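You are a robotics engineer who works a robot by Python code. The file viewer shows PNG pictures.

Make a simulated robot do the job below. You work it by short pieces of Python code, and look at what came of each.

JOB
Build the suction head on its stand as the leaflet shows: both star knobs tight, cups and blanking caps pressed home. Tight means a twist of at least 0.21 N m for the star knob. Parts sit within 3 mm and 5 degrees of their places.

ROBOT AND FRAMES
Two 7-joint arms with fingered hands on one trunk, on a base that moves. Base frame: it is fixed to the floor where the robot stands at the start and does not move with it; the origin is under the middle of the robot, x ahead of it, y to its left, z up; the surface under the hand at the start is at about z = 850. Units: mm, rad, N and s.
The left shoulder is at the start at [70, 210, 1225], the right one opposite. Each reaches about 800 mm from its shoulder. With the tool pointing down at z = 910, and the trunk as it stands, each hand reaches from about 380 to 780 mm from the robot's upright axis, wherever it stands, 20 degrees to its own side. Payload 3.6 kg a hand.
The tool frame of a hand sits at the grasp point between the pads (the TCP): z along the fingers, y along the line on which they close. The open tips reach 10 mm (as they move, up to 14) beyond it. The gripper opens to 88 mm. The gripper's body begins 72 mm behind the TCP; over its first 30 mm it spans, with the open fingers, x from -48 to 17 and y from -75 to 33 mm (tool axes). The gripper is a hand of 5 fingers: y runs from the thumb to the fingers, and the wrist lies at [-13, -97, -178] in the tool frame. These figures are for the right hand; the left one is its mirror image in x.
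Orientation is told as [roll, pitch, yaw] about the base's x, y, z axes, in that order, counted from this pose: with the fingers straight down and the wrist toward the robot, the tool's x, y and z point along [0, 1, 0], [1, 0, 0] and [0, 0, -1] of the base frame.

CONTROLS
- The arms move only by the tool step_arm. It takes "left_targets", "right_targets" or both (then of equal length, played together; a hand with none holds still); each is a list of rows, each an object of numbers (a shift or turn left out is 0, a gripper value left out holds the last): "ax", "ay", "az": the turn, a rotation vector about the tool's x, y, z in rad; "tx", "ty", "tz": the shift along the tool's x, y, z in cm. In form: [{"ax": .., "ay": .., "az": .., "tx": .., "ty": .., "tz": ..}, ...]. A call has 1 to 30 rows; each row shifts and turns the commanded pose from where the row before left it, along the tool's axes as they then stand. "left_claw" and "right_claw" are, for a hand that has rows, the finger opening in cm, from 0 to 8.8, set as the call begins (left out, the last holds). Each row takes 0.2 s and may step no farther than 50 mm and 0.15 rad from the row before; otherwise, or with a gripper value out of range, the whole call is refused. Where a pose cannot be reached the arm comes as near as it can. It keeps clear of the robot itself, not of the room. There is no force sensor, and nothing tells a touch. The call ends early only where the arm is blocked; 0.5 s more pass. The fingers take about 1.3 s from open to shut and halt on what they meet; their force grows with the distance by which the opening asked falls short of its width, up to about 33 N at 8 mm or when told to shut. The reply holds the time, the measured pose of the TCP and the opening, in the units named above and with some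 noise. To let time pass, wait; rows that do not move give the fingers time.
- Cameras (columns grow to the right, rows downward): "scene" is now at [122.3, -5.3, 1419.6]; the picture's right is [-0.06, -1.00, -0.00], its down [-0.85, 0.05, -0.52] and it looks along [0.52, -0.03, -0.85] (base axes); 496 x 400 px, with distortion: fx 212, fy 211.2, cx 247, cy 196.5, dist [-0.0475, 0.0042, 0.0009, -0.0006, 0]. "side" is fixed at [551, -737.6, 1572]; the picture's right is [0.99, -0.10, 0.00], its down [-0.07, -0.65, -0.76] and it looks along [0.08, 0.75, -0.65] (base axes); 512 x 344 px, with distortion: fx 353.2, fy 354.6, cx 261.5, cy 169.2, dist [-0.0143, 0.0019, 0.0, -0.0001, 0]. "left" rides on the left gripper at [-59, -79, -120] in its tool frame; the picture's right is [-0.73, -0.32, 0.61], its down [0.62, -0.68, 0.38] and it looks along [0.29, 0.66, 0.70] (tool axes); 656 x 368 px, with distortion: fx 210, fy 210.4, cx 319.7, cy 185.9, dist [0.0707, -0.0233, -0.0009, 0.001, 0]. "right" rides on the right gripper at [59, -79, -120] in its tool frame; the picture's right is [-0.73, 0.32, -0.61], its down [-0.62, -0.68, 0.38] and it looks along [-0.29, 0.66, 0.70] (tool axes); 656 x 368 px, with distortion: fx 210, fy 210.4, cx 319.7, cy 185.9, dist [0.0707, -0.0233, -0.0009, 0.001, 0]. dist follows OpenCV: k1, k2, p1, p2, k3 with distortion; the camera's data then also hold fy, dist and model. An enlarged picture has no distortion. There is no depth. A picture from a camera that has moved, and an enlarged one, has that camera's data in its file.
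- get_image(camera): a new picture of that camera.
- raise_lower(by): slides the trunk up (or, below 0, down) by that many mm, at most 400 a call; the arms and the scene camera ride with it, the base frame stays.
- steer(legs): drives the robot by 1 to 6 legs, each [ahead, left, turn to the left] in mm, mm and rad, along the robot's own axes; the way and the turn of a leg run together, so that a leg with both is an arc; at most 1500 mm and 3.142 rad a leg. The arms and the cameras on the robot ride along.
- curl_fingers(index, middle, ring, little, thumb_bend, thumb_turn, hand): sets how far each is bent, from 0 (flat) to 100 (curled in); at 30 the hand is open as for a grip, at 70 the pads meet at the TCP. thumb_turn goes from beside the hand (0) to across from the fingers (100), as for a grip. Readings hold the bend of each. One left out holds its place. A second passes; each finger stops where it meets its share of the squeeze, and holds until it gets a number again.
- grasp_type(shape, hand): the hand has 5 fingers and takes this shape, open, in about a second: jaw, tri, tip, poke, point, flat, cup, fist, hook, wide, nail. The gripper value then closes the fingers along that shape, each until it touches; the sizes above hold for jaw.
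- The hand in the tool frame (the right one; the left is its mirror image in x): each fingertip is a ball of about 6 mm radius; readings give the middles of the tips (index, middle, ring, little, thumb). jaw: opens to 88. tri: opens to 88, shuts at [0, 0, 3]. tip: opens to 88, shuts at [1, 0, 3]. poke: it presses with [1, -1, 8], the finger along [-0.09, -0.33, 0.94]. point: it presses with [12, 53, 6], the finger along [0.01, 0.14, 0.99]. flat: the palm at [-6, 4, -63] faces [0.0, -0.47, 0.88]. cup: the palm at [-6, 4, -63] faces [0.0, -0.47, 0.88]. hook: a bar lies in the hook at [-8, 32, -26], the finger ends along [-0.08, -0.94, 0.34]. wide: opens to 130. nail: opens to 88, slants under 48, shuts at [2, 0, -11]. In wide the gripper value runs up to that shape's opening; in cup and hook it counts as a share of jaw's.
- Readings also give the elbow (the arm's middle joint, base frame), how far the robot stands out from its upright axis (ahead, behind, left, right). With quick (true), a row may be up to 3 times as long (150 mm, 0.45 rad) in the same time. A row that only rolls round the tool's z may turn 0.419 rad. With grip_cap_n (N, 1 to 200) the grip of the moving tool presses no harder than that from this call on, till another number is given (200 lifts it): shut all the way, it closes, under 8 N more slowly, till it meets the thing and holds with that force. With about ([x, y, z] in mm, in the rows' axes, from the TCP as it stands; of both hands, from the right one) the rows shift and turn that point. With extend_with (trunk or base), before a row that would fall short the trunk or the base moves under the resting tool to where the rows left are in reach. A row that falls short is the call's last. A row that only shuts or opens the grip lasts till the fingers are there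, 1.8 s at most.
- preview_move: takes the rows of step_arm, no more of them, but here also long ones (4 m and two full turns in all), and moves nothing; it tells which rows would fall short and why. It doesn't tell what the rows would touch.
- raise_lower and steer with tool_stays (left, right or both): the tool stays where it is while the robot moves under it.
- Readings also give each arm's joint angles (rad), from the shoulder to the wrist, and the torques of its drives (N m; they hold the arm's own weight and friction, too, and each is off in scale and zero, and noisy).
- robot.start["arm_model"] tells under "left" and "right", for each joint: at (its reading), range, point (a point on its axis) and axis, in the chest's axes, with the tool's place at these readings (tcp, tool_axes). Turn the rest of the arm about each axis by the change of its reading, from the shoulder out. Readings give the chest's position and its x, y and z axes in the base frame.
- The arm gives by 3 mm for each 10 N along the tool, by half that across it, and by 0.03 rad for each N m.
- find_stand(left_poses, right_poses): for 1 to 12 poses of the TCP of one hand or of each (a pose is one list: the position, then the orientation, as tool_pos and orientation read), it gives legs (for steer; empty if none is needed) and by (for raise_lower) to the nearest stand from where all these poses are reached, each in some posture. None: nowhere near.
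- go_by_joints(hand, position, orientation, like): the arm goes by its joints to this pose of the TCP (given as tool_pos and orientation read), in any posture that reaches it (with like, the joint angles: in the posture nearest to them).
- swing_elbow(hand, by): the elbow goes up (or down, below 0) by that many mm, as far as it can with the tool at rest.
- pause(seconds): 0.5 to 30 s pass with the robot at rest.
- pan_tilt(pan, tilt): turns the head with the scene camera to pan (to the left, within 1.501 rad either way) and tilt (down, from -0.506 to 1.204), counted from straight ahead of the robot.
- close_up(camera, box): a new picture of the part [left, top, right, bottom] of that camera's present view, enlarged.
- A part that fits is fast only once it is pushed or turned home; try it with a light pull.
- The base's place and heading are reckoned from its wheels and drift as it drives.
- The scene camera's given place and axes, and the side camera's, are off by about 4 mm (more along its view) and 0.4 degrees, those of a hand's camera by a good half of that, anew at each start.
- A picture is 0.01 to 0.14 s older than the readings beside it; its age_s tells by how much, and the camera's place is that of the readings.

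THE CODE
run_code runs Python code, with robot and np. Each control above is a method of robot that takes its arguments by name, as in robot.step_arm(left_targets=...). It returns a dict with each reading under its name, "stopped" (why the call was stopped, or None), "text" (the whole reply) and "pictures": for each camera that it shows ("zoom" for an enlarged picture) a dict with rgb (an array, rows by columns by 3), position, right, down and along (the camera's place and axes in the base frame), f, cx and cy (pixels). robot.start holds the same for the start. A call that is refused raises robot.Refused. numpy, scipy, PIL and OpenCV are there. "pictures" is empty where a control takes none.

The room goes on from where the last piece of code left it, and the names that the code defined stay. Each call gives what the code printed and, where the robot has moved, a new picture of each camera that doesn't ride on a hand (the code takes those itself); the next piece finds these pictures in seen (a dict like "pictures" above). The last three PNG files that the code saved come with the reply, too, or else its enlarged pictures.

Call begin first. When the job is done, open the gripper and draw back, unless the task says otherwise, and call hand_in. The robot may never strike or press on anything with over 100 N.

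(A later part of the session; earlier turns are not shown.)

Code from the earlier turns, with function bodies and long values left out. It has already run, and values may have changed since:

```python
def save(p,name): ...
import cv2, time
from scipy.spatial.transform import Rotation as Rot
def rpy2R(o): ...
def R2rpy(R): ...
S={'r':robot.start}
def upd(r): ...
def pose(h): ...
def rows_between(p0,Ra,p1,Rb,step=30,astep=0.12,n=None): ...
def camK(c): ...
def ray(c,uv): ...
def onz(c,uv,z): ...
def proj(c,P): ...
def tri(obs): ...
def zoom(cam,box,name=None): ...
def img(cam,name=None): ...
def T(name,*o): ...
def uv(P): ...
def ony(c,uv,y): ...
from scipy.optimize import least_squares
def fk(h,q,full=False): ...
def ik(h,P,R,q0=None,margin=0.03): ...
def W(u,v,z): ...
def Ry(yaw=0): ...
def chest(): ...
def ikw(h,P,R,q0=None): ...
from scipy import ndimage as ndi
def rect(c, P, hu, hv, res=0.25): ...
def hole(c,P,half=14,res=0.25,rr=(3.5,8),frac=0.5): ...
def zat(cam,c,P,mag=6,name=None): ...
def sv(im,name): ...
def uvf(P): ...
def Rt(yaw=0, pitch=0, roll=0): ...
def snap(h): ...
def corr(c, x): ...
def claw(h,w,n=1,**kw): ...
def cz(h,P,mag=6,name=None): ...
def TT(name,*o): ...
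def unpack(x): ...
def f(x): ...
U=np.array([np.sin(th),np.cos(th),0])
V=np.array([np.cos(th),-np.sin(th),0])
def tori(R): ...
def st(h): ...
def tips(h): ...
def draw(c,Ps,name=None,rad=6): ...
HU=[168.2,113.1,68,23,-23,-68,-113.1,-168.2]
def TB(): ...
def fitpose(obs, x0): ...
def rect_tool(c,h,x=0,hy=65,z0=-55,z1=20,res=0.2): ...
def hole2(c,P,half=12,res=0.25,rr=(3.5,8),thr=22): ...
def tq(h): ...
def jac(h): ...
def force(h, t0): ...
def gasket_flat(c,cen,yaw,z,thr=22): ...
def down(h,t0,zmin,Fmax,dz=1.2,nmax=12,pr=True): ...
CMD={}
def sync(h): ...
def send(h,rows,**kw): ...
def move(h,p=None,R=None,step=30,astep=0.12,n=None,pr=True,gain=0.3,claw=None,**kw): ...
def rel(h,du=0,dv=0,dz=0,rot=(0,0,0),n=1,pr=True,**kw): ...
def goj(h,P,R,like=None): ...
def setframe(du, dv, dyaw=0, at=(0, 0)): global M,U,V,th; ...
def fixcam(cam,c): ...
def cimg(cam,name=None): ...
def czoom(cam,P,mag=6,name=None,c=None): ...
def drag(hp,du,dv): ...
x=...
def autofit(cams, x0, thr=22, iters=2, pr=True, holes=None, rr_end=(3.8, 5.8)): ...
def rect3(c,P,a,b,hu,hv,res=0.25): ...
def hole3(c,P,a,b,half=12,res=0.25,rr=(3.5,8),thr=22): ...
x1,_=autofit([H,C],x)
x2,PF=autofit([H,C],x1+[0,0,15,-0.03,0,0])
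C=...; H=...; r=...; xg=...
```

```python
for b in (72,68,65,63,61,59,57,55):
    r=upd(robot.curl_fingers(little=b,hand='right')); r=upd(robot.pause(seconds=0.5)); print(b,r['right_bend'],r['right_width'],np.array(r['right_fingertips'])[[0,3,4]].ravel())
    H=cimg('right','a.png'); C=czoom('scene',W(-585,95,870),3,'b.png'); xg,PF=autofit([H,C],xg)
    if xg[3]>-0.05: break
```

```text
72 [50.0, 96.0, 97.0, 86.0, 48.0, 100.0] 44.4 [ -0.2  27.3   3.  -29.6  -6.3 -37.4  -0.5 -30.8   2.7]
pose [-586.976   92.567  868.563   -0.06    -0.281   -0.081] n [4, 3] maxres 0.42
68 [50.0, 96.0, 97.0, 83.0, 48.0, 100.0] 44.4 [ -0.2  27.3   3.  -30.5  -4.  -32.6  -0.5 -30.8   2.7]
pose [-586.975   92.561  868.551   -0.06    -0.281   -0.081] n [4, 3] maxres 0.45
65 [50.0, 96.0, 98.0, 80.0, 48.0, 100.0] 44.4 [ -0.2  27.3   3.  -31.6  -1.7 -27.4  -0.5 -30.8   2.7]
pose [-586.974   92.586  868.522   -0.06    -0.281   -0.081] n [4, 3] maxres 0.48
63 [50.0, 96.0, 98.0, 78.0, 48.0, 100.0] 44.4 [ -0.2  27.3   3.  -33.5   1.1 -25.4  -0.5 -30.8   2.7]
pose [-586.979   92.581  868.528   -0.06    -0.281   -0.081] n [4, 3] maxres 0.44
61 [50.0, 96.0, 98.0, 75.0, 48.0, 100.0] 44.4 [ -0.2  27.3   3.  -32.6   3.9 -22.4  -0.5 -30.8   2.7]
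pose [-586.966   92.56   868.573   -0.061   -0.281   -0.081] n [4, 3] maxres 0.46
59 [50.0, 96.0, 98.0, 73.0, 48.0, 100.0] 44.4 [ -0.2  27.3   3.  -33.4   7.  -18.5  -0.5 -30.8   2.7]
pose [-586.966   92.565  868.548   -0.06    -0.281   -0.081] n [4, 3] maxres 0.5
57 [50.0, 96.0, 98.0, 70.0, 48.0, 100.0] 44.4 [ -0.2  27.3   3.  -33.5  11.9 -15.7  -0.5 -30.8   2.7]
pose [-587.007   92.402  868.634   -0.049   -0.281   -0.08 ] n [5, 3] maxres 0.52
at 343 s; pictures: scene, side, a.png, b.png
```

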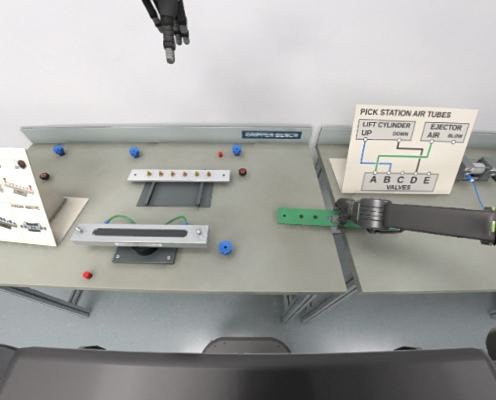

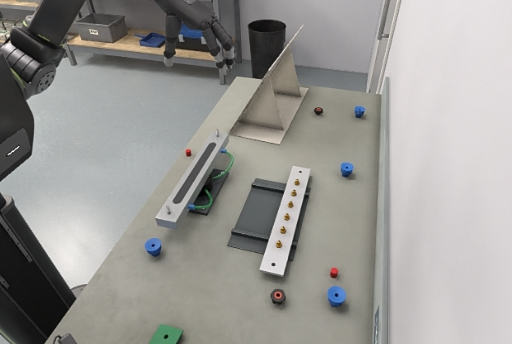

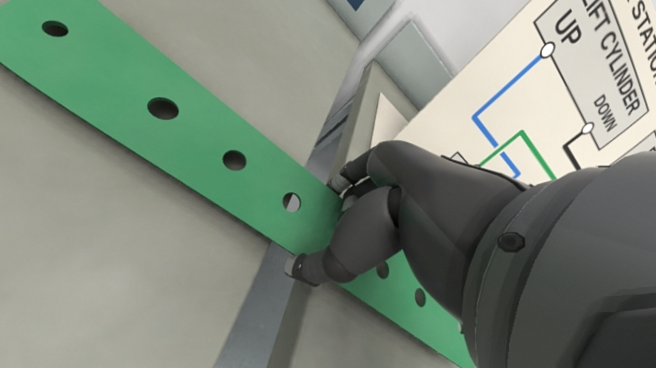

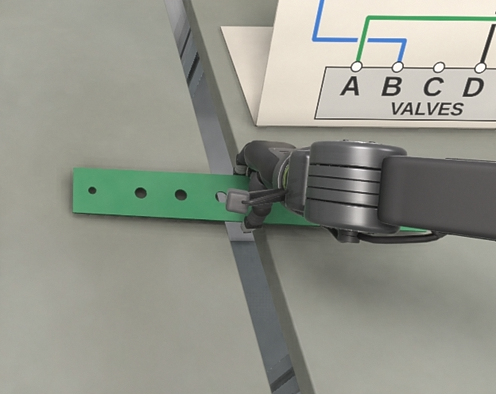

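```python
rel('right',dz=25,n=10); upd(robot.pause(seconds=1))
H=cimg('right','a.png'); C=czoom('scene',W(-585,95,890),3,'b.png'); xg,PF=autofit([H,C],xg+[0,0,25,0,0,0])
```

```text
right uvz [-588.5   90.9  887.8] rpy [-0.001 -0.005 -0.085] w 44.2 t 345.3
pose [-586.69    92.002  893.88    -0.046   -0.281   -0.079] n [5, 3] maxres 0.29
at 346 s; pictures: scene, side, a.png, b.png
```

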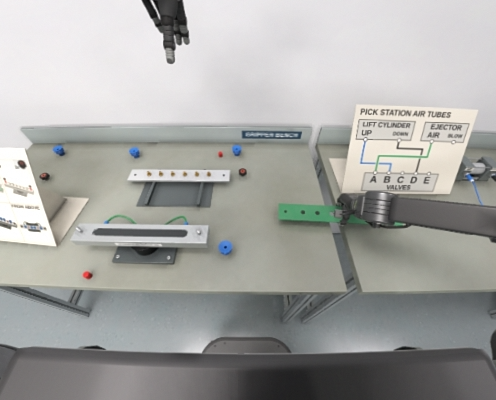

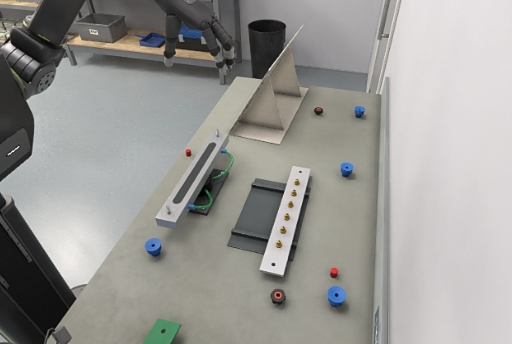

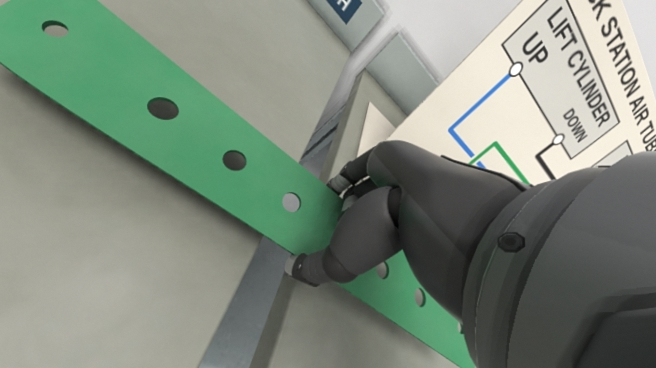

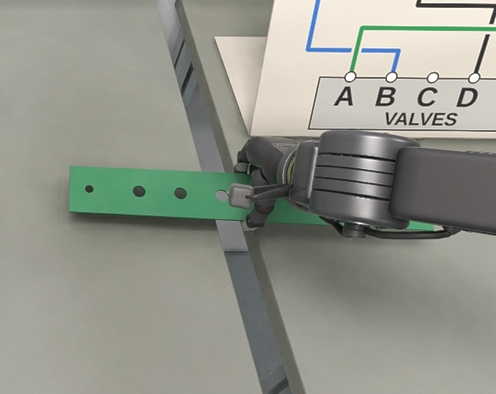

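```python
def Rx_(x): return TB()@Rot.from_euler('yxz',[x[4],x[3],x[5]]).as_matrix()
def inhand(x,h='right'):
    p,R=pose(h); return R.T@(W(*x[:3])-p), R.T@Rx_(x)
def hand_for(x,ih):
    R=Rx_(x)@ih[1].T; return W(*x[:3])-R@ih[0],R
def obj_from(ih,h='right'):
    p,R=pose(h); e=Rot.from_matrix(TB().T@R@ih[1]).as_euler('yxz'); return np.r_[uvf(p+R@ih[0]),e[1],e[0],e[2]]
IH=inhand(xg); print(IH)
move('right',*hand_for([-570,92,920,-0.04,0,0],IH),step=6,astep=0.03)
move('right',*hand_for([-420,120,1000,-0.04,0,0],IH),step=12)
H=cimg('right','a.png'); C=czoom('scene',W(-420,120,1000),2.2,'b.png');A=czoom('side',W(-380,120,1000),1.6,'c.png'); xg,PF=autofit([H,C,A],obj_from(IH)); print(inhand(xg))
print(S['r']['right_joint angles'])
_,Rh=hand_for([0,0,960,-0.04,0,0],IH); Rl=TB().T@Rh
for ua,va,zc in [(30,-410,1225),(30,-460,1225),(100,-460,1225),(30,-460,1300),(30,-510,1225),(-100,-460,1225)]:
    q,e=ik('right',np.array([0-va,0-ua,950-zc]),Rl,S['r']['right_joint angles']); print(ua,va,zc,q,round(e,1),fk('right',q,True)[2][3].round(0))
```

```text
(array([ 2.037,  0.824, -5.978]), array([[ 0.018,  0.999,  0.042],
       [ 0.962, -0.006, -0.273],
       [-0.273,  0.045, -0.961]]))
right uvz [-571.7   91.1  914.8] rpy [ 0.006  0.273 -0.016] w 44.2 t 348.7
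right uvz [-421.2  116.8  994.5] rpy [ 0.004  0.271 -0.016] w 44.2 t 352.4
pose [-418.522  118.678  999.587   -0.04    -0.005    0.003] n [4, 7, 3] maxres 1.48
(array([ 2.757,  0.434, -5.389]), array([[ 0.02 ,  0.999,  0.044],
       [ 0.962, -0.007, -0.273],
       [-0.273,  0.047, -0.961]]))
[1.801, 0.644, -1.972, 1.819, -1.826, 1.138, -1.861]
30 -410 1225 [ 1.878  0.349 -2.161  2.091 -1.956  1.086 -1.267] 0.0 [ 354. -291.   75.]
30 -460 1225 [ 1.846  0.345 -2.144  1.907 -1.887  1.044 -1.45 ] 0.0 [ 357. -290.   67.]
100 -460 1225 [ 1.82   0.594 -2.131  2.012 -1.967  1.067 -1.573] 0.0 [ 330. -360.   52.]
30 -460 1300 [ 1.618  0.336 -2.132  1.81  -2.091  1.045 -1.416] 0.0 [ 365. -287.   -0.]
30 -510 1225 [ 1.783  0.329 -2.094  1.7   -1.823  1.035 -1.643] 0.0 [ 362. -285.   50.]
-100 -460 1225 [ 1.781 -0.042 -2.056  1.571 -1.746  1.102 -1.43 ] 0.0 [ 368. -171.   52.]
at 352 s; pictures: scene, side, a.png, b.png, c.png
```

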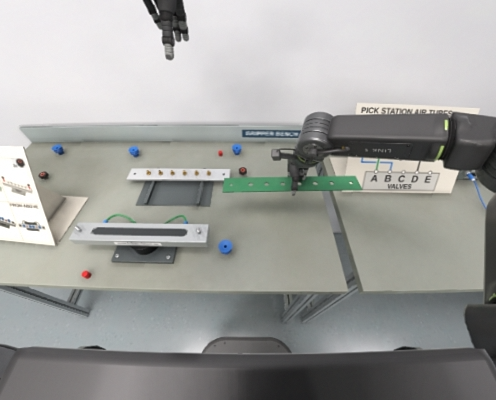

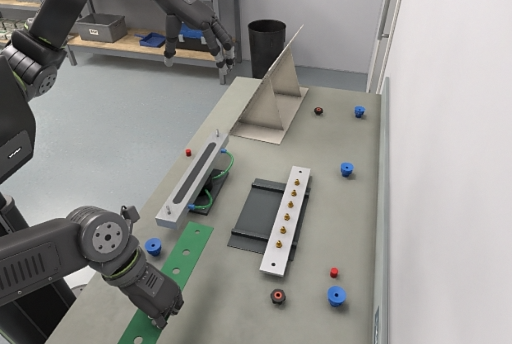

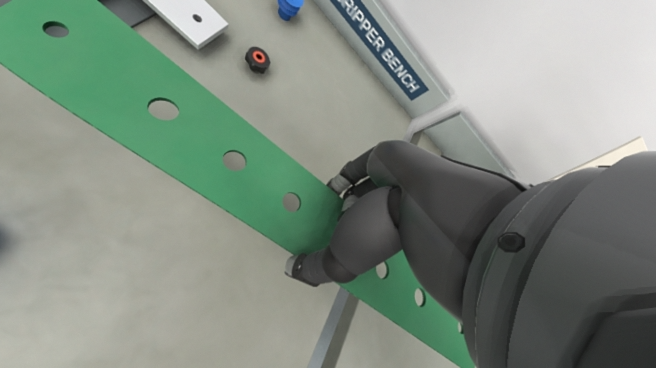

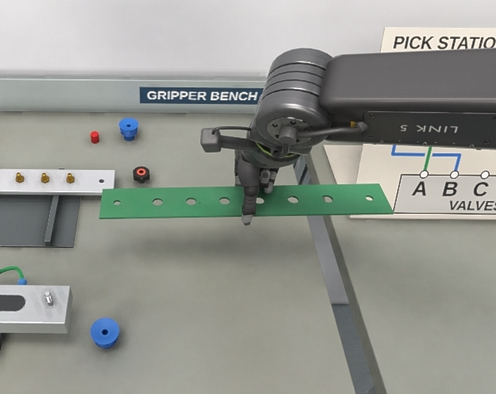

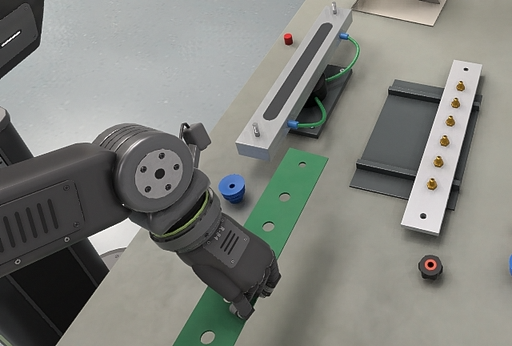

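```python
IH=inhand(xg)
r=upd(robot.steer(legs=[[-10,335,0]])); CMD.clear(); print(r['robot x, y, heading'],uvf(r['robot x, y, heading'][:2]+[0])); st('right')
upd(robot.pause(seconds=1))
move('right',*hand_for([-60,130,1010,-0.04,0,0],IH),step=10); upd(robot.pause(seconds=0.5))
c=cimg('scene'); sL=czoom('scene',W(168,0,940),6,c=c); sR=czoom('scene',W(-168,0,940),6,c=c)
sv(np.hstack([sL['rgb'],sR['rgb']]),'a.png'); H=cimg('right','b.png')
print(proj(sL,W(168.1,0,952.6)),proj(sR,W(-168.1,0,952.6)))
```

```text
[62.4, 207.5, -0.357] [  25.308 -422.479    0.   ]
right uvz [-93.3 104.9 994.6] rpy [ 0.002  0.274 -0.011] w 44.2 t 354.8
right uvz [ -61.5  126.8 1005.3] rpy [ 0.008  0.277 -0.021] w 44.2 t 357.7
[244.758 181.473] [252.544 181.345]
at 358 s; pictures: scene, side, a.png, b.png
```

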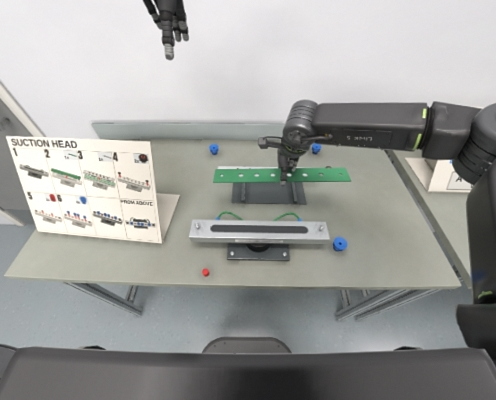

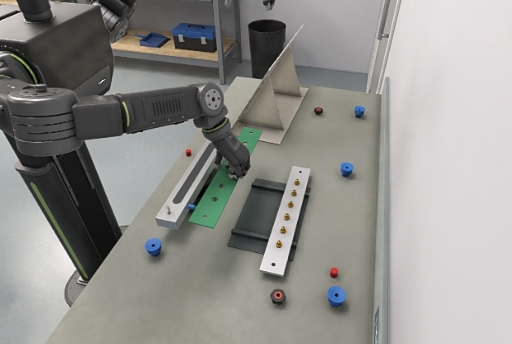

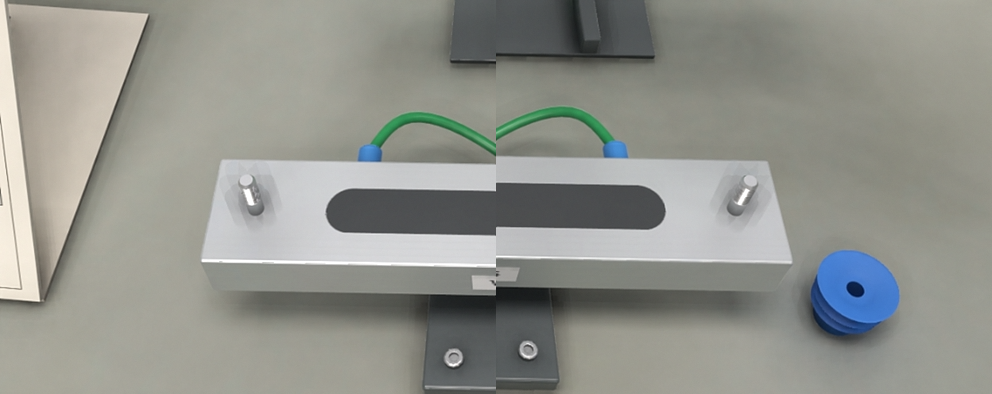

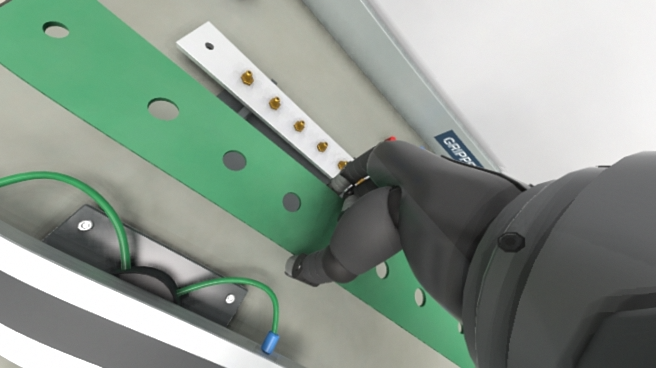

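```python
a=uvf(onz(sL,(246,181),952.6)); b=uvf(onz(sR,(254,181),952.6)); print(a,b)
setframe((a[0]+b[0])/2,(a[1]+b[1])/2,-(a[1]-b[1])/336.2)
REF={}
def mkref(name,c,P,hu,hv): REF[name]=(uvf(P),hu,hv,rect(c,P,hu,hv,0.25)[0])
def grad(im):
    g=cv2.GaussianBlur(np.log(im.astype(np.float32).mean(2)+10),(0,0),1.5); return np.hypot(cv2.Sobel(g,cv2.CV_32F,1,0),cv2.Sobel(g,cv2.CV_32F,0,1))
def reg(c,name,srch=8,pr=True):
    q,hu,hv,T_=REF[name]; im=rect(c,W(*q),hu+srch,hv+srch,0.25)[0]
    r=cv2.matchTemplate(grad(im),grad(T_),cv2.TM_CCOEFF_NORMED); _,mx,_,(x,y)=cv2.minMaxLoc(r)
    fx=fy=0
    if 0<x<r.shape[1]-1: fx=0.5*(r[y,x-1]-r[y,x+1])/(r[y,x-1]-2*r[y,x]+r[y,x+1])
    if 0<y<r.shape[0]-1: fy=0.5*(r[y-1,x]-r[y+1,x])/(r[y-1,x]-2*r[y,x]+r[y+1,x])
    du=srch-(x+fx)*0.25; dv=srch-(y+fy)*0.25
    if pr: print('reg',name,round(float(du),2),round(float(dv),2),'q',round(mx,2))
    c2=dict(c); c2['position']=c['position']-du*U-dv*V; return c2,(du,dv,mx)
mkref('LN',sL,W(183,-34,926),14,13); mkref('RN',sR,W(-183,-34,926),14,13)
sv(np.hstack([REF['LN'][3],REF['RN'][3]]),'c.png')
move('right',*hand_for([0,60,1000,-0.04,0,0],IH),step=10)
move('right',*hand_for([0,0,985,-0.04,0,0],IH),step=8)
move('right',*hand_for([0,0,968,-0.04,0,0],IH),step=4); upd(robot.pause(seconds=0.5))
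def look(x,holes=None,thr=22,name='a.png',rr_end=(3.8,5.8),sides='LR'):
    c=cimg('scene'); d=cimg('side'); h=cimg('right'); out={}
    P=lambda du: W(*x[:3])+Rx_(x)[:,1]*du
    cams=[]; ims=[]
    for sd,du in (('L',168.2),('R',-168.2)):
        if sd not in sides: continue
        s_,_=reg(czoom('scene',P(du*0.9)-[0,0,15],6,c=c),sd+'N'); d_=czoom('side',P(du*0.9),6,c=d); cs=[s_,d_]
        if sd=='L': cs.append(czoom('right',P(du),6,c=h))
        ob=[]
        for cc in cs:
            b=hole3(cc,P(du),Rx_(x)[:,1],Rx_(x)[:,0],half=12,thr=thr,rr=rr_end)
            ob.append(None if b is None else (cc,proj(cc,b)))
            ims.append(rect(cc,W(du,0,P(du)[2]),32,36,0.25)[0])
        if ob[0] is not None and ob[1] is not None:
            Pq,res=tri(ob[:2]); out[sd]=uvf(Pq); print(sd,'hole (scene+side)',uvf(Pq).round(2),res.round(2),'pred',uvf(P(du)).round(1))
        else: print(sd,[None if o is None else uvf(onz(o[0],o[1],P(du)[2])).round(2) for o in ob])
        if sd=='L' and ob[2] is not None and sd in out: print('  hand cam',uvf(onz(ob[2][0],ob[2][1],out[sd][2])).round(2))
        cams+=cs
    sv(np.hstack(ims),name); return out,cams
out,cams=look(obj_from(IH)); save(cams[2],'b.png')
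```

```text
[167.576   0.261 952.6  ] [-168.803    0.195  952.6  ]
right uvz [ -3.4  56.2 995.7] rpy [ 0.006  0.275 -0.021] w 44.2 t 360.5
right uvz [ -2.3  -1.3 980.2] rpy [-0.     0.274 -0.021] w 44.2 t 362.5
right uvz [ -2.2  -1.1 963.4] rpy [-0.001  0.277 -0.021] w 44.2 t 363.9
reg LN 0.01 -0.05 q 0.95
L hole (scene+side) [167.93   1.04 961.06] [0.29 0.29] pred [168.6   0.8 961.1]
  hand cam [167.53   1.66 961.06]
reg RN 0.05 0.21 q 0.84
R hole (scene+side) [-167.75    0.9   977.36] [0.1 0.1] pred [-167.5    0.6  976. ]
at 364 s; pictures: scene, side, c.png, a.png, b.png
```

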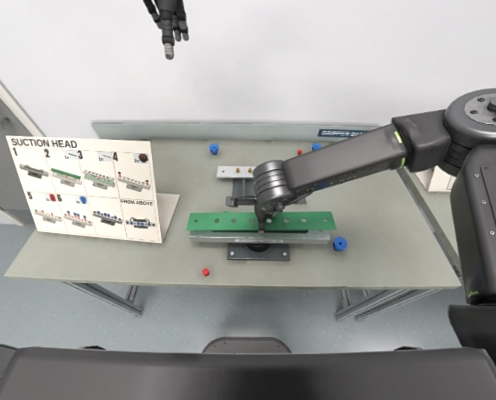

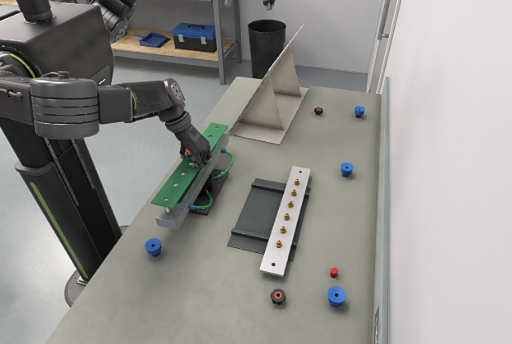

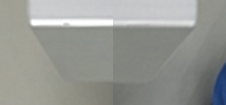

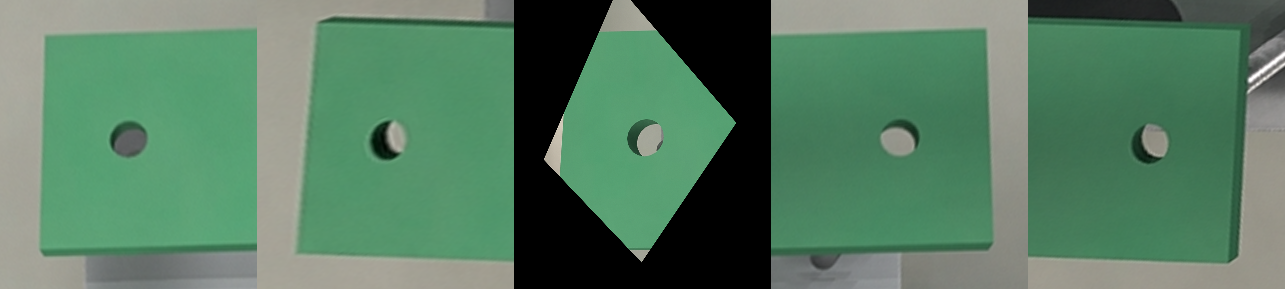

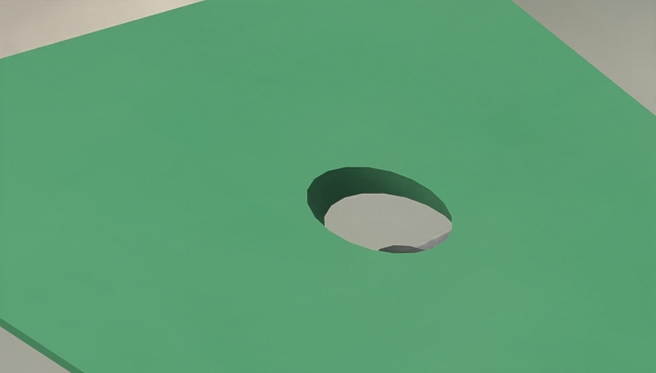

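```python
rel('right',dv=-1,dz=-7,rot=(0.02,0,0),n=5); upd(robot.pause(seconds=0.5))
out,cams=look(obj_from(IH)); save(cams[2],'b.png')
```

```text
right uvz [ -0.9  -2.2 956.1] rpy [ 0.017  0.28  -0.013] w 44.2 t 365.7
reg LN -0.17 -0.06 q 0.92
L hole (scene+side) [167.65  -0.55 956.64] [0.31 0.31] pred [169.7  -0.8 956.2]
  hand cam [167.42  -0.69 956.64]
reg RN -0.19 0.05 q 0.81
R hole (scene+side) [-168.37   -0.49  967.3 ] [0. 0.] pred [-166.5    0.1  965.4]
at 366 s; pictures: scene, side, a.png, b.png
```

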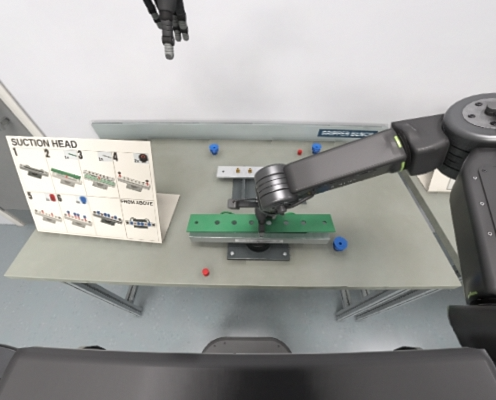

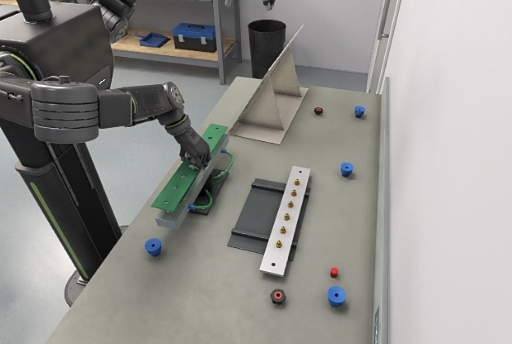

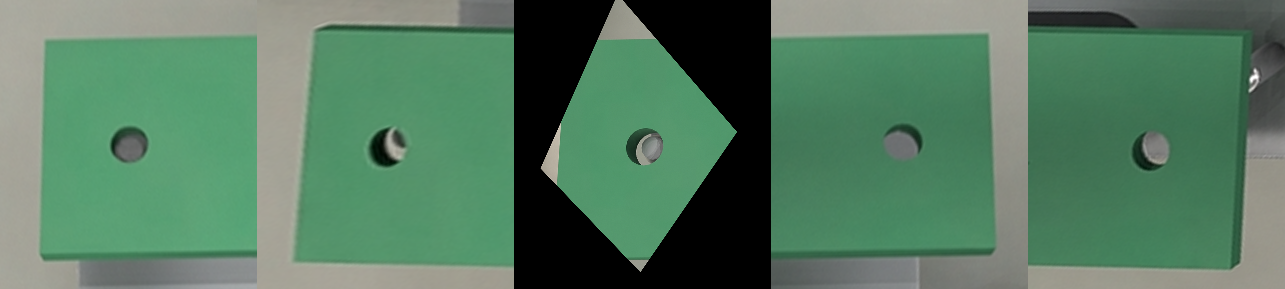

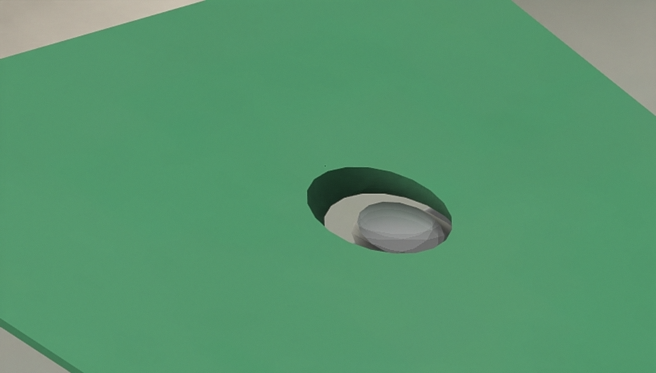

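```python
rel('right',du=0.4,dv=0.5,dz=-6,n=6); upd(robot.pause(seconds=1.0))
out,cams=look(obj_from(IH)); save(cams[2],'b.png')
```

```text
right uvz [ -0.6  -2.5 950.3] rpy [ 0.026  0.282 -0.014] w 44.2 t 367.8
reg LN -0.23 -0.09 q 0.9
L hole (scene+side) [168.51   0.45 952.37] [0.32 0.32] pred [170.2  -0.7 951.8]
  hand cam [169.03  -0.56 952.37]
reg RN -0.17 0.04 q 0.85
R hole (scene+side) [-167.66    0.49  960.07] [0.03 0.03] pred [-166.1   -0.4  959. ]
at 369 s; pictures: scene, side, a.png, b.png
```

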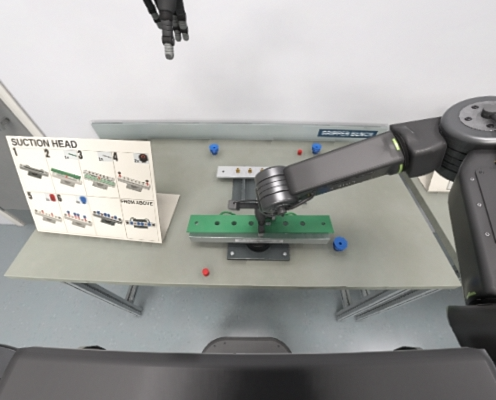

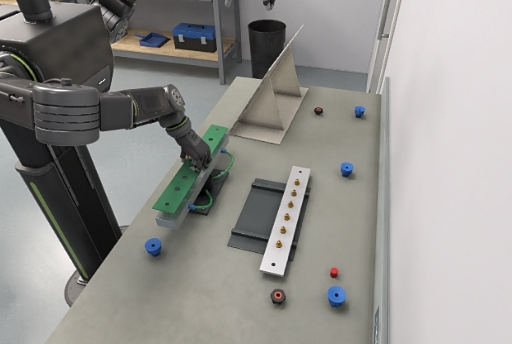

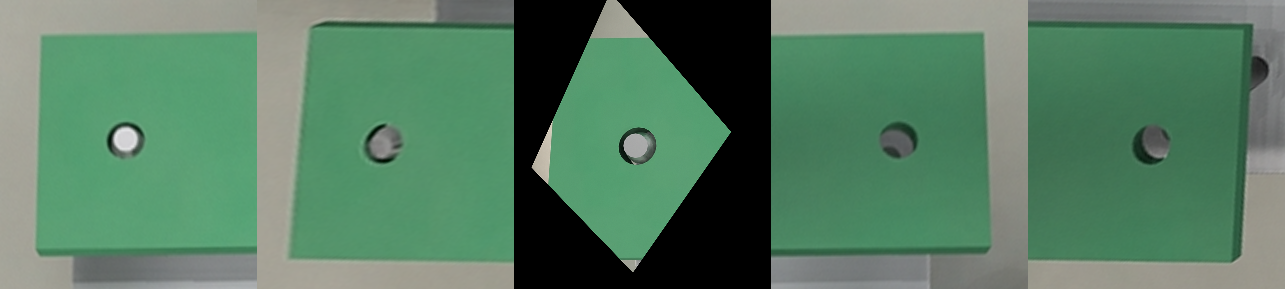

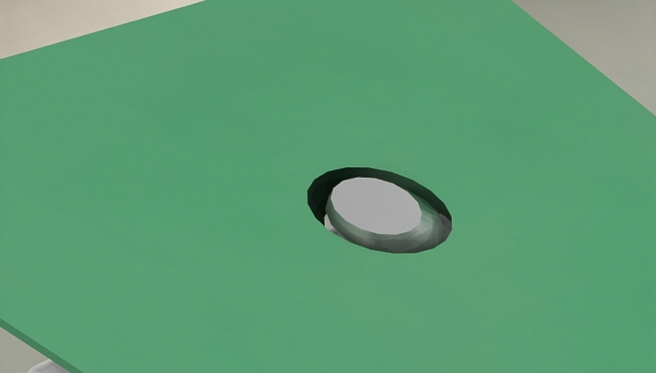

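```python
t0=tq('right')
rel('right',du=-0.3,dv=-0.2,dz=-4,n=4); out,cams=look(obj_from(IH),sides='R')
rel('right',dz=-4.5,n=5); upd(robot.pause(seconds=1.0)); print(force('right',t0))
out,cams=look(obj_from(IH)); save(cams[4],'b.png')
```

```text
right uvz [ -2.   -2.6 946.4] rpy [ 0.023  0.277 -0.013] w 44.2 t 370.0
reg RN -0.15 0.07 q 0.82
R hole (scene+side) [-167.92   -0.1   955.51] [0.01 0.01] pred [-167.6   -0.5  955.1]
right uvz [ -2.4  -2.  944.7] rpy [ 0.026  0.274 -0.014] w 43.7 t 371.0
[-0.2  2.3  6.7]
reg LN -0.03 0.01 q 0.96
L [None, None, None]
reg RN -4.12 4.7 q 0.49
R [None, None]
at 372 s; pictures: scene, side, a.png, b.png
```

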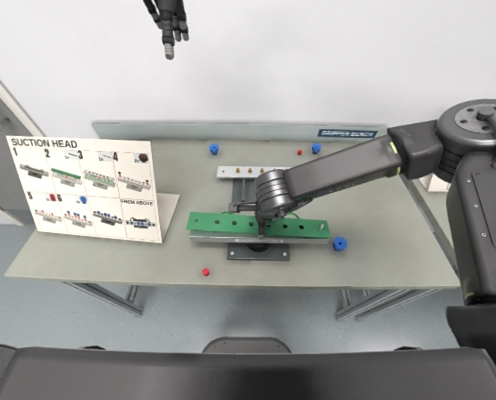

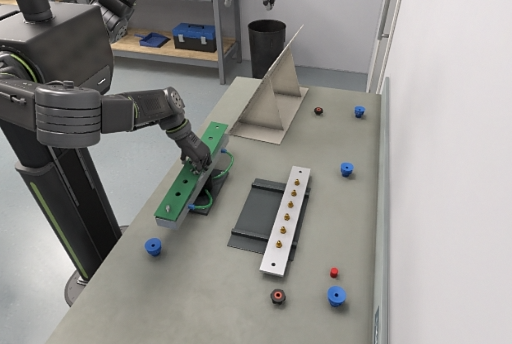

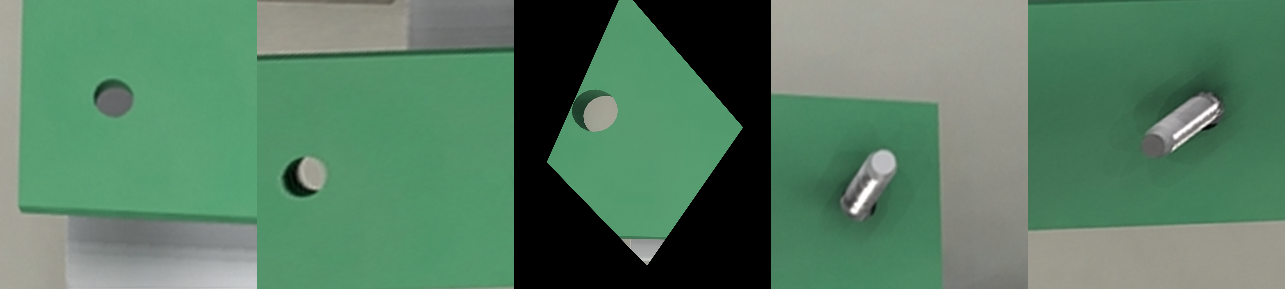

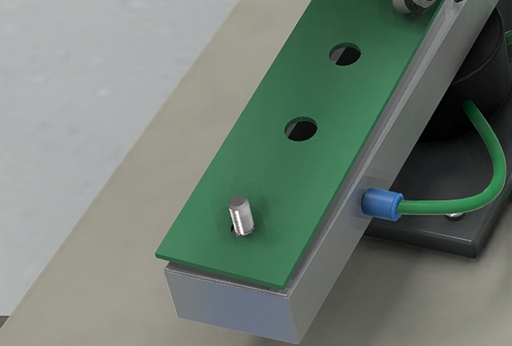

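```python
H=cimg('right','a.png'); C=czoom('scene',W(0,0,950),3,'b.png'); A=czoom('side',W(0,0,950),3,'c.png')
xg,PF=autofit([H,C,A],[0,0,950,0.09,0,0],iters=3)
for l in [(168.2,0,0),(-168.2,0,0),(-189,27,-3),(-189,-27,-3)]: print(uvf(PF(l)).round(1))
print(inhand(xg)); print([uvf(t).round(1) for t in tips('right')], S['r']['right_bend'])
```

```text
pose [ -0.536   0.42  949.717   0.078  -0.     -0.006] n [3, 6, 4] maxres 2.03
[167.1   1.4 962.9]
[-168.2   -0.6  936.5]
[-188.9   26.3  931.9]
[-188.6  -27.7  931.9]
(array([ 1.853,  0.844, -5.71 ]), array([[ 0.015,  0.998, -0.053],
       [ 0.963, -0.028, -0.267],
       [-0.268, -0.047, -0.962]]))
[array([ -2.3,  22.7, 933.8]), array([-11.1,   7.8, 987.3]), array([-24.4,   5.7, 994.4]), array([-37.1,  14.7, 952.5]), array([ -2.2, -32.4, 950.1])] [51.0, 96.0, 98.0, 67.0, 48.0, 100.0]
at 372 s; pictures: a.png, b.png, c.png
```

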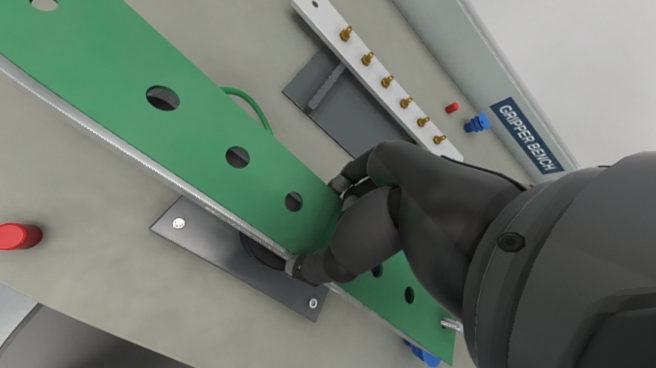

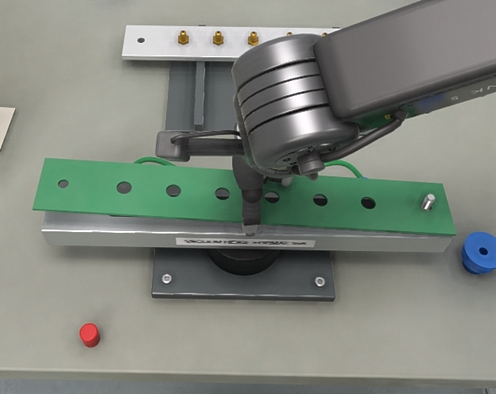

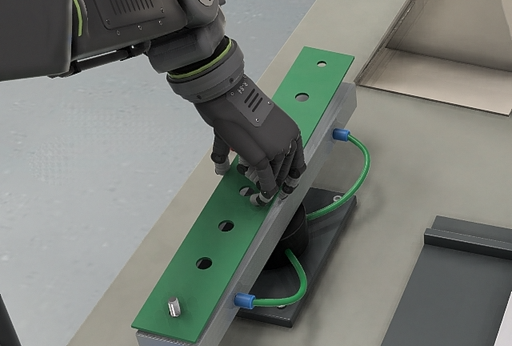

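```python
rel('right',dv=-0.7,dz=1.2,n=2); print(force('right',t0))
for b in (58.5,60,61.5):
    r=upd(robot.curl_fingers(little=b,hand='right')); r=upd(robot.pause(seconds=1.0)); print(b,r['right_bend'],r['right_width'],np.array(r['right_fingertips'])[[0,3,4]].ravel())
    H=cimg('right'); C=czoom('scene',W(0,0,950),3,'b.png'); A=czoom('side',W(0,0,950),3,'c.png'); xg,PF=autofit([H,C,A],xg-[0,0,0,0.02,0,0],iters=3)
    print(uvf(PF((168.2,0,0))).round(1),uvf(PF((-168.2,0,0))).round(1))
    if xg[3]<0.04: break
czoom('right',PF((168.2,0,0)),6,'a.png');
```

```text
right uvz [ -2.2  -2.1 944.5] rpy [ 0.026  0.274 -0.014] w 43.5 t 372.5
[0.3 3.2 3.4]
58.5 [50.0, 96.0, 98.0, 64.0, 48.0, 100.0] 43.9 [ -0.4  27.7   3.2 -34.7  16.3 -12.2  -1.1 -31.2   2.7]
pose [ -0.895  -0.316 949.449   0.099  -0.     -0.001] n [3, 6, 3] maxres 0.72
[166.5  -0.2 966. ] [-168.3   -0.4  932.9]
60 [49.0, 96.0, 98.0, 60.0, 48.0, 100.0] 44.2 [ -0.2  29.3   2.6 -35.4  19.9 -12.8   0.4 -30.7   3.6]
pose [ -0.449  -0.283 948.931   0.096  -0.     -0.   ] n [3, 6, 5] maxres 0.76
[167.   -0.2 965. ] [-167.9   -0.3  932.9]
61.5 [49.0, 96.0, 98.0, 62.0, 47.0, 100.0] 44.6 [ -0.2  29.3   2.6 -34.8  18.1 -12.1   0.4 -30.7   3.6]
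pose [ -0.614  -0.799 948.533   0.094  -0.      0.002] n [3, 6, 5] maxres 0.95
[166.9  -1.1 964.3] [-168.1   -0.5  932.8]
at 378 s; pictures: scene, side, b.png, c.png, a.png
```

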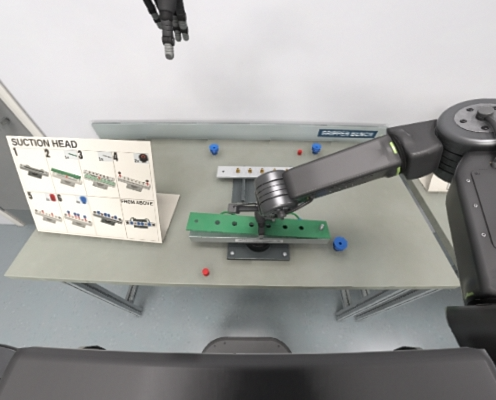

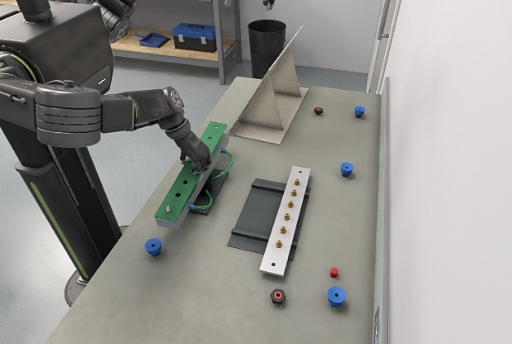

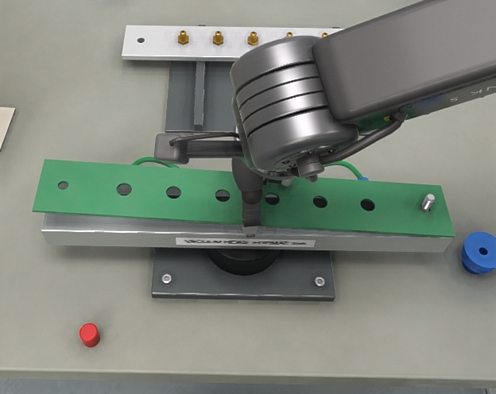

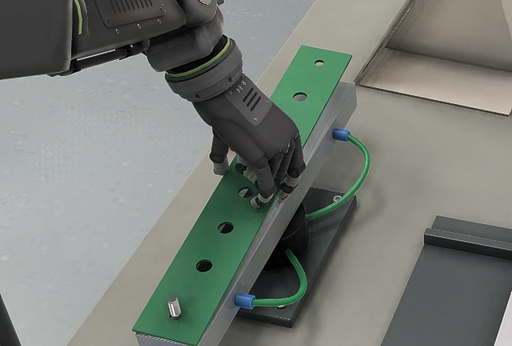

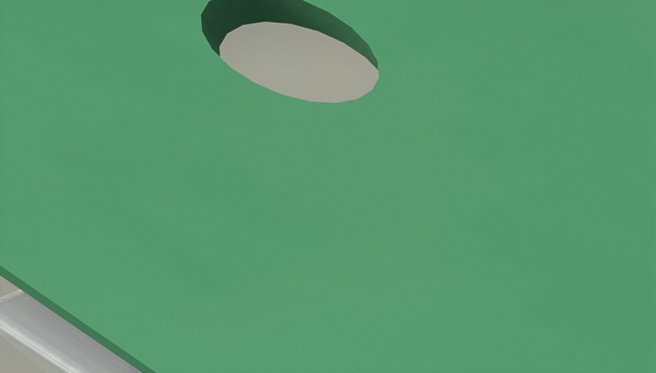

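```python
for b in (68,71,74):
    r=upd(robot.curl_fingers(little=b,hand='right')); r=upd(robot.pause(seconds=1.5)); print(b,r['right_bend'],r['right_width'],np.array(r['right_fingertips'])[[0,3,4]].ravel())
    H=cimg('right'); C=czoom('scene',W(0,0,950),3,'b.png'); A=czoom('side',W(0,0,950),3,'c.png'); xg,PF=autofit([H,C,A],xg-[0,0,0,0.02,0,0],iters=3)
    print(uvf(PF((168.2,0,0))).round(1),uvf(PF((-168.2,0,0))).round(1))
    if xg[3]<0.02: break
czoom('right',PF((168.2,0,0)),6,'a.png');
```

```text
68 [50.0, 96.0, 98.0, 65.0, 51.0, 100.0] 40.6 [ -0.4  27.7   2.7 -37.4  13.9 -11.2  -0.4 -26.6   3.2]
pose [ -0.618  -2.098 944.851   0.065  -0.      0.008] n [4, 6, 4] maxres 0.85
[167.2  -3.4 955.8] [-168.5   -0.8  933.9]
71 [50.0, 96.0, 98.0, 71.0, 51.0, 100.0] 40.6 [ -0.4  27.7   2.7 -35.2   5.5 -10.5  -0.4 -26.6   3.2]
pose [ -0.646  -2.112 944.872   0.065  -0.      0.008] n [4, 6, 4] maxres 0.9
[167.2  -3.5 955.8] [-168.5   -0.7  933.9]
74 [50.0, 96.0, 98.0, 74.0, 51.0, 100.0] 40.6 [ -0.4  27.7   2.7 -33.3   1.2 -13.8  -0.4 -26.6   3.2]
pose [ -0.624  -2.064 944.901   0.065  -0.      0.008] n [4, 6, 4] maxres 0.97
[167.2  -3.5 955.8] [-168.5   -0.7  934. ]
at 387 s; pictures: scene, side, b.png, c.png, a.png
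```

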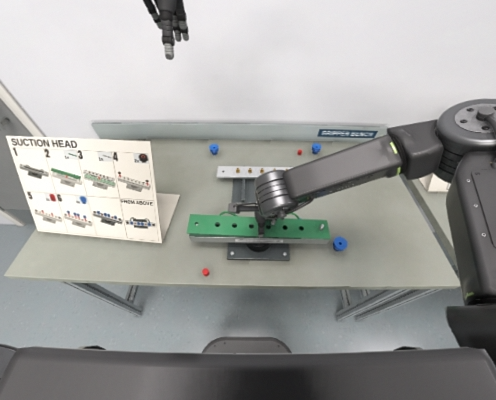

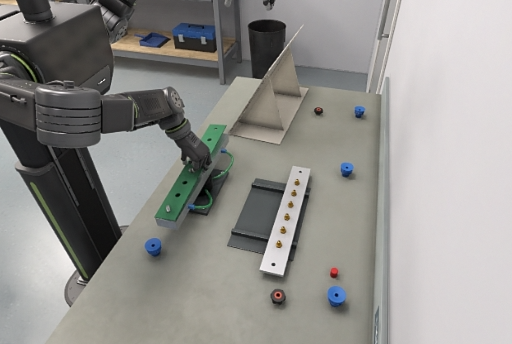

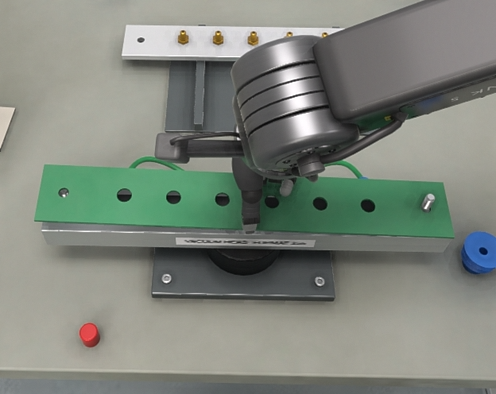

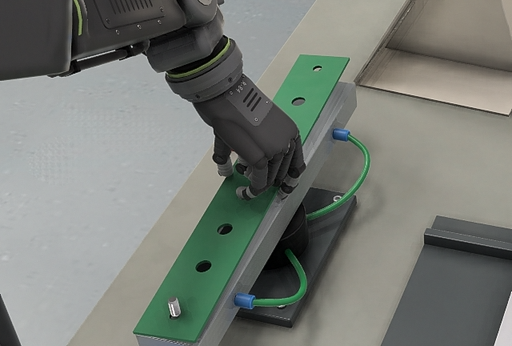

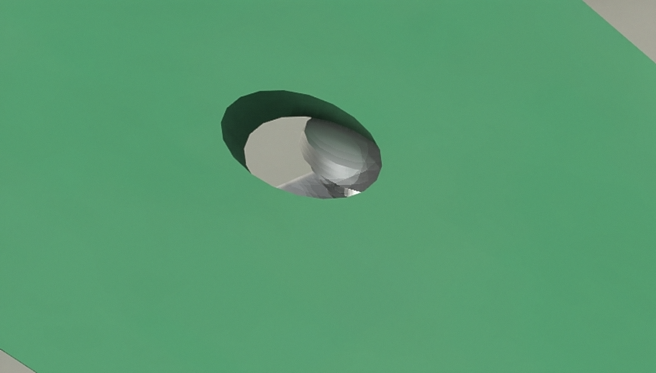

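```python
claw('right',55,n=3); claw('right',76,n=4); st('right')
H=cimg('right','a.png'); C=czoom('scene',W(0,0,950),3,'b.png'); A=czoom('side',W(0,0,950),3,'c.png'); xg,PF=autofit([H,C,A],xg,iters=3)
print(uvf(PF((168.2,0,0))).round(1),uvf(PF((-168.2,0,0))).round(1)); print([uvf(t).round(1) for t in tips('right')[[0,4]]])
```

```text
right w 55.7 [[-0.3, 32.7, 4.2], [-7.2, -3.0, -40.2], [-21.3, -5.5, -47.2], [-30.4, -7.3, -51.1], [-0.6, -34.4, 3.1]] [46.0, 93.0, 95.0, 96.0, 44.0, 99.0]
right w 75.0 [[0.0, 44.3, 3.8], [-7.2, -3.0, -40.2], [-21.3, -5.5, -47.2], [-30.4, -7.3, -51.1], [0.3, -43.4, 3.5]] [35.0, 93.0, 95.0, 96.0, 35.0, 99.0]
right uvz [ -1.8  -2.9 942.2] rpy [ 0.023  0.274 -0.012] w 75.0 t 389.6
pose [ -0.664  -3.683 944.199   0.075  -0.      0.019] n [4, 6, 4] maxres 0.81
[167.   -6.9 956.9] [-168.4   -0.5  931.5]
[array([ -2.2,  38.7, 926.6]), array([ -0.9, -45.6, 950.6])]
at 390 s; pictures: scene, side, a.png, b.png, c.png
```

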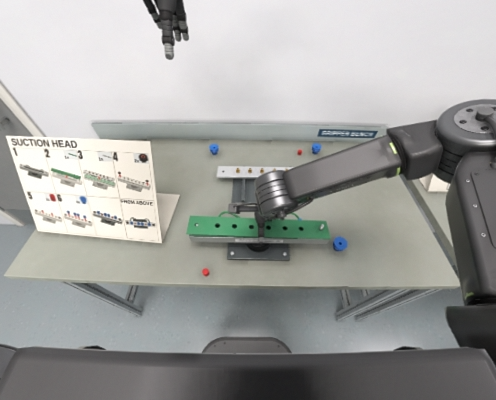

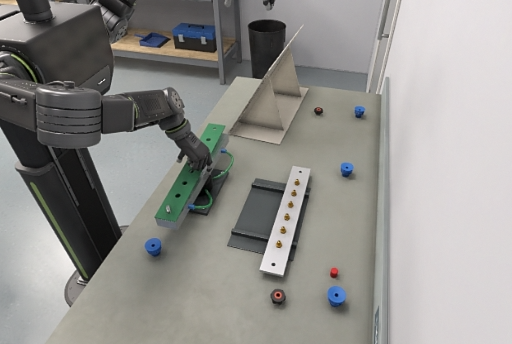

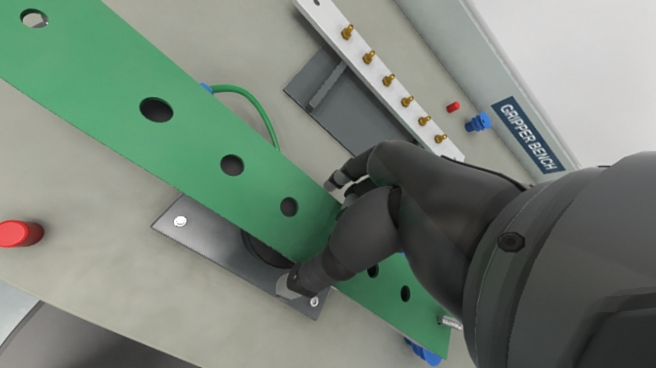

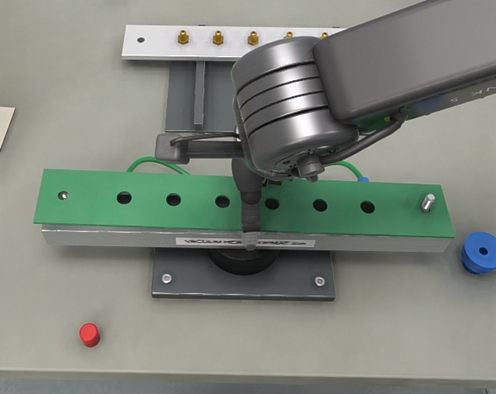

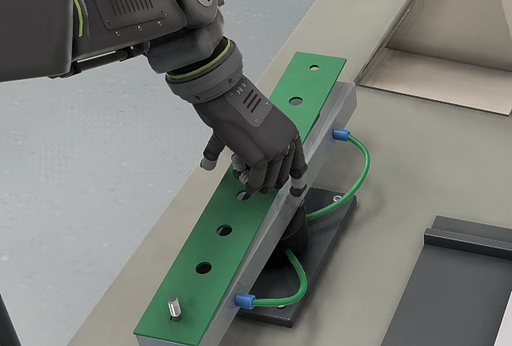

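```python
rel('right',dz=35,dv=3,n=4); claw('right',88,n=3)
move('right',W(100,4,985),Rt(),step=15); move('right',W(100,4,951.5),Rt(),step=6)
print([uvf(t).round(1) for t in tips('right')[[0,4]]])
def gL():
    global xg
    H=cimg('right'); C,_=reg(czoom('scene',W(60,0,950),4,'b.png'),'LN',pr=False); A=czoom('side',W(0,0,950),3,'c.png'); xg,PF=autofit([H,C,A],xg,iters=3)
    a=uvf(PF((168.2,0,0))); print('   L',a.round(1),'R',uvf(PF((-168.2,0,0))).round(1)); return a
a=gL()
rel('right',dv=6,n=4); a=gL()
czoom('right',W(150,0,950),3,'a.png');
```

```text
right uvz [ -1.6  -0.2 976.8] rpy [ 0.025  0.273 -0.012] w 75.0 t 391.0
right w 82.1 [[-0.1, 48.1, 2.3], [-7.2, -3.0, -40.2], [-21.3, -5.5, -47.2], [-30.4, -7.3, -51.1], [0.0, -50.0, 1.0]] [30.0, 93.0, 95.0, 96.0, 34.0, 98.0]
right uvz [100.7   4.7 984.6] rpy [0.001 0.004 0.003] w 82.2 t 398.5
right uvz [ 98.8   4.8 952.1] rpy [0.004 0.002 0.006] w 82.2 t 400.0
[array([ 99.1,  52.9, 949.7]), array([ 98.5, -45.2, 951.2])]
pose [ -0.706  -3.294 944.066   0.076  -0.      0.02 ] n [5, 3, 4] maxres 0.87
   L [167.   -6.7 956.8] R [-168.4    0.1  931.3]
right uvz [100.9   8.5 951.6] rpy [0.002 0.002 0.006] w 82.2 t 401.2
pose [ -0.764  -3.39  944.226   0.076  -0.      0.018] n [4, 3, 5] maxres 1.26
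   L [166.9  -6.4 956.9] R [-168.5   -0.4  931.5]
at 401 s; pictures: scene, side, b.png, c.png, a.png
```

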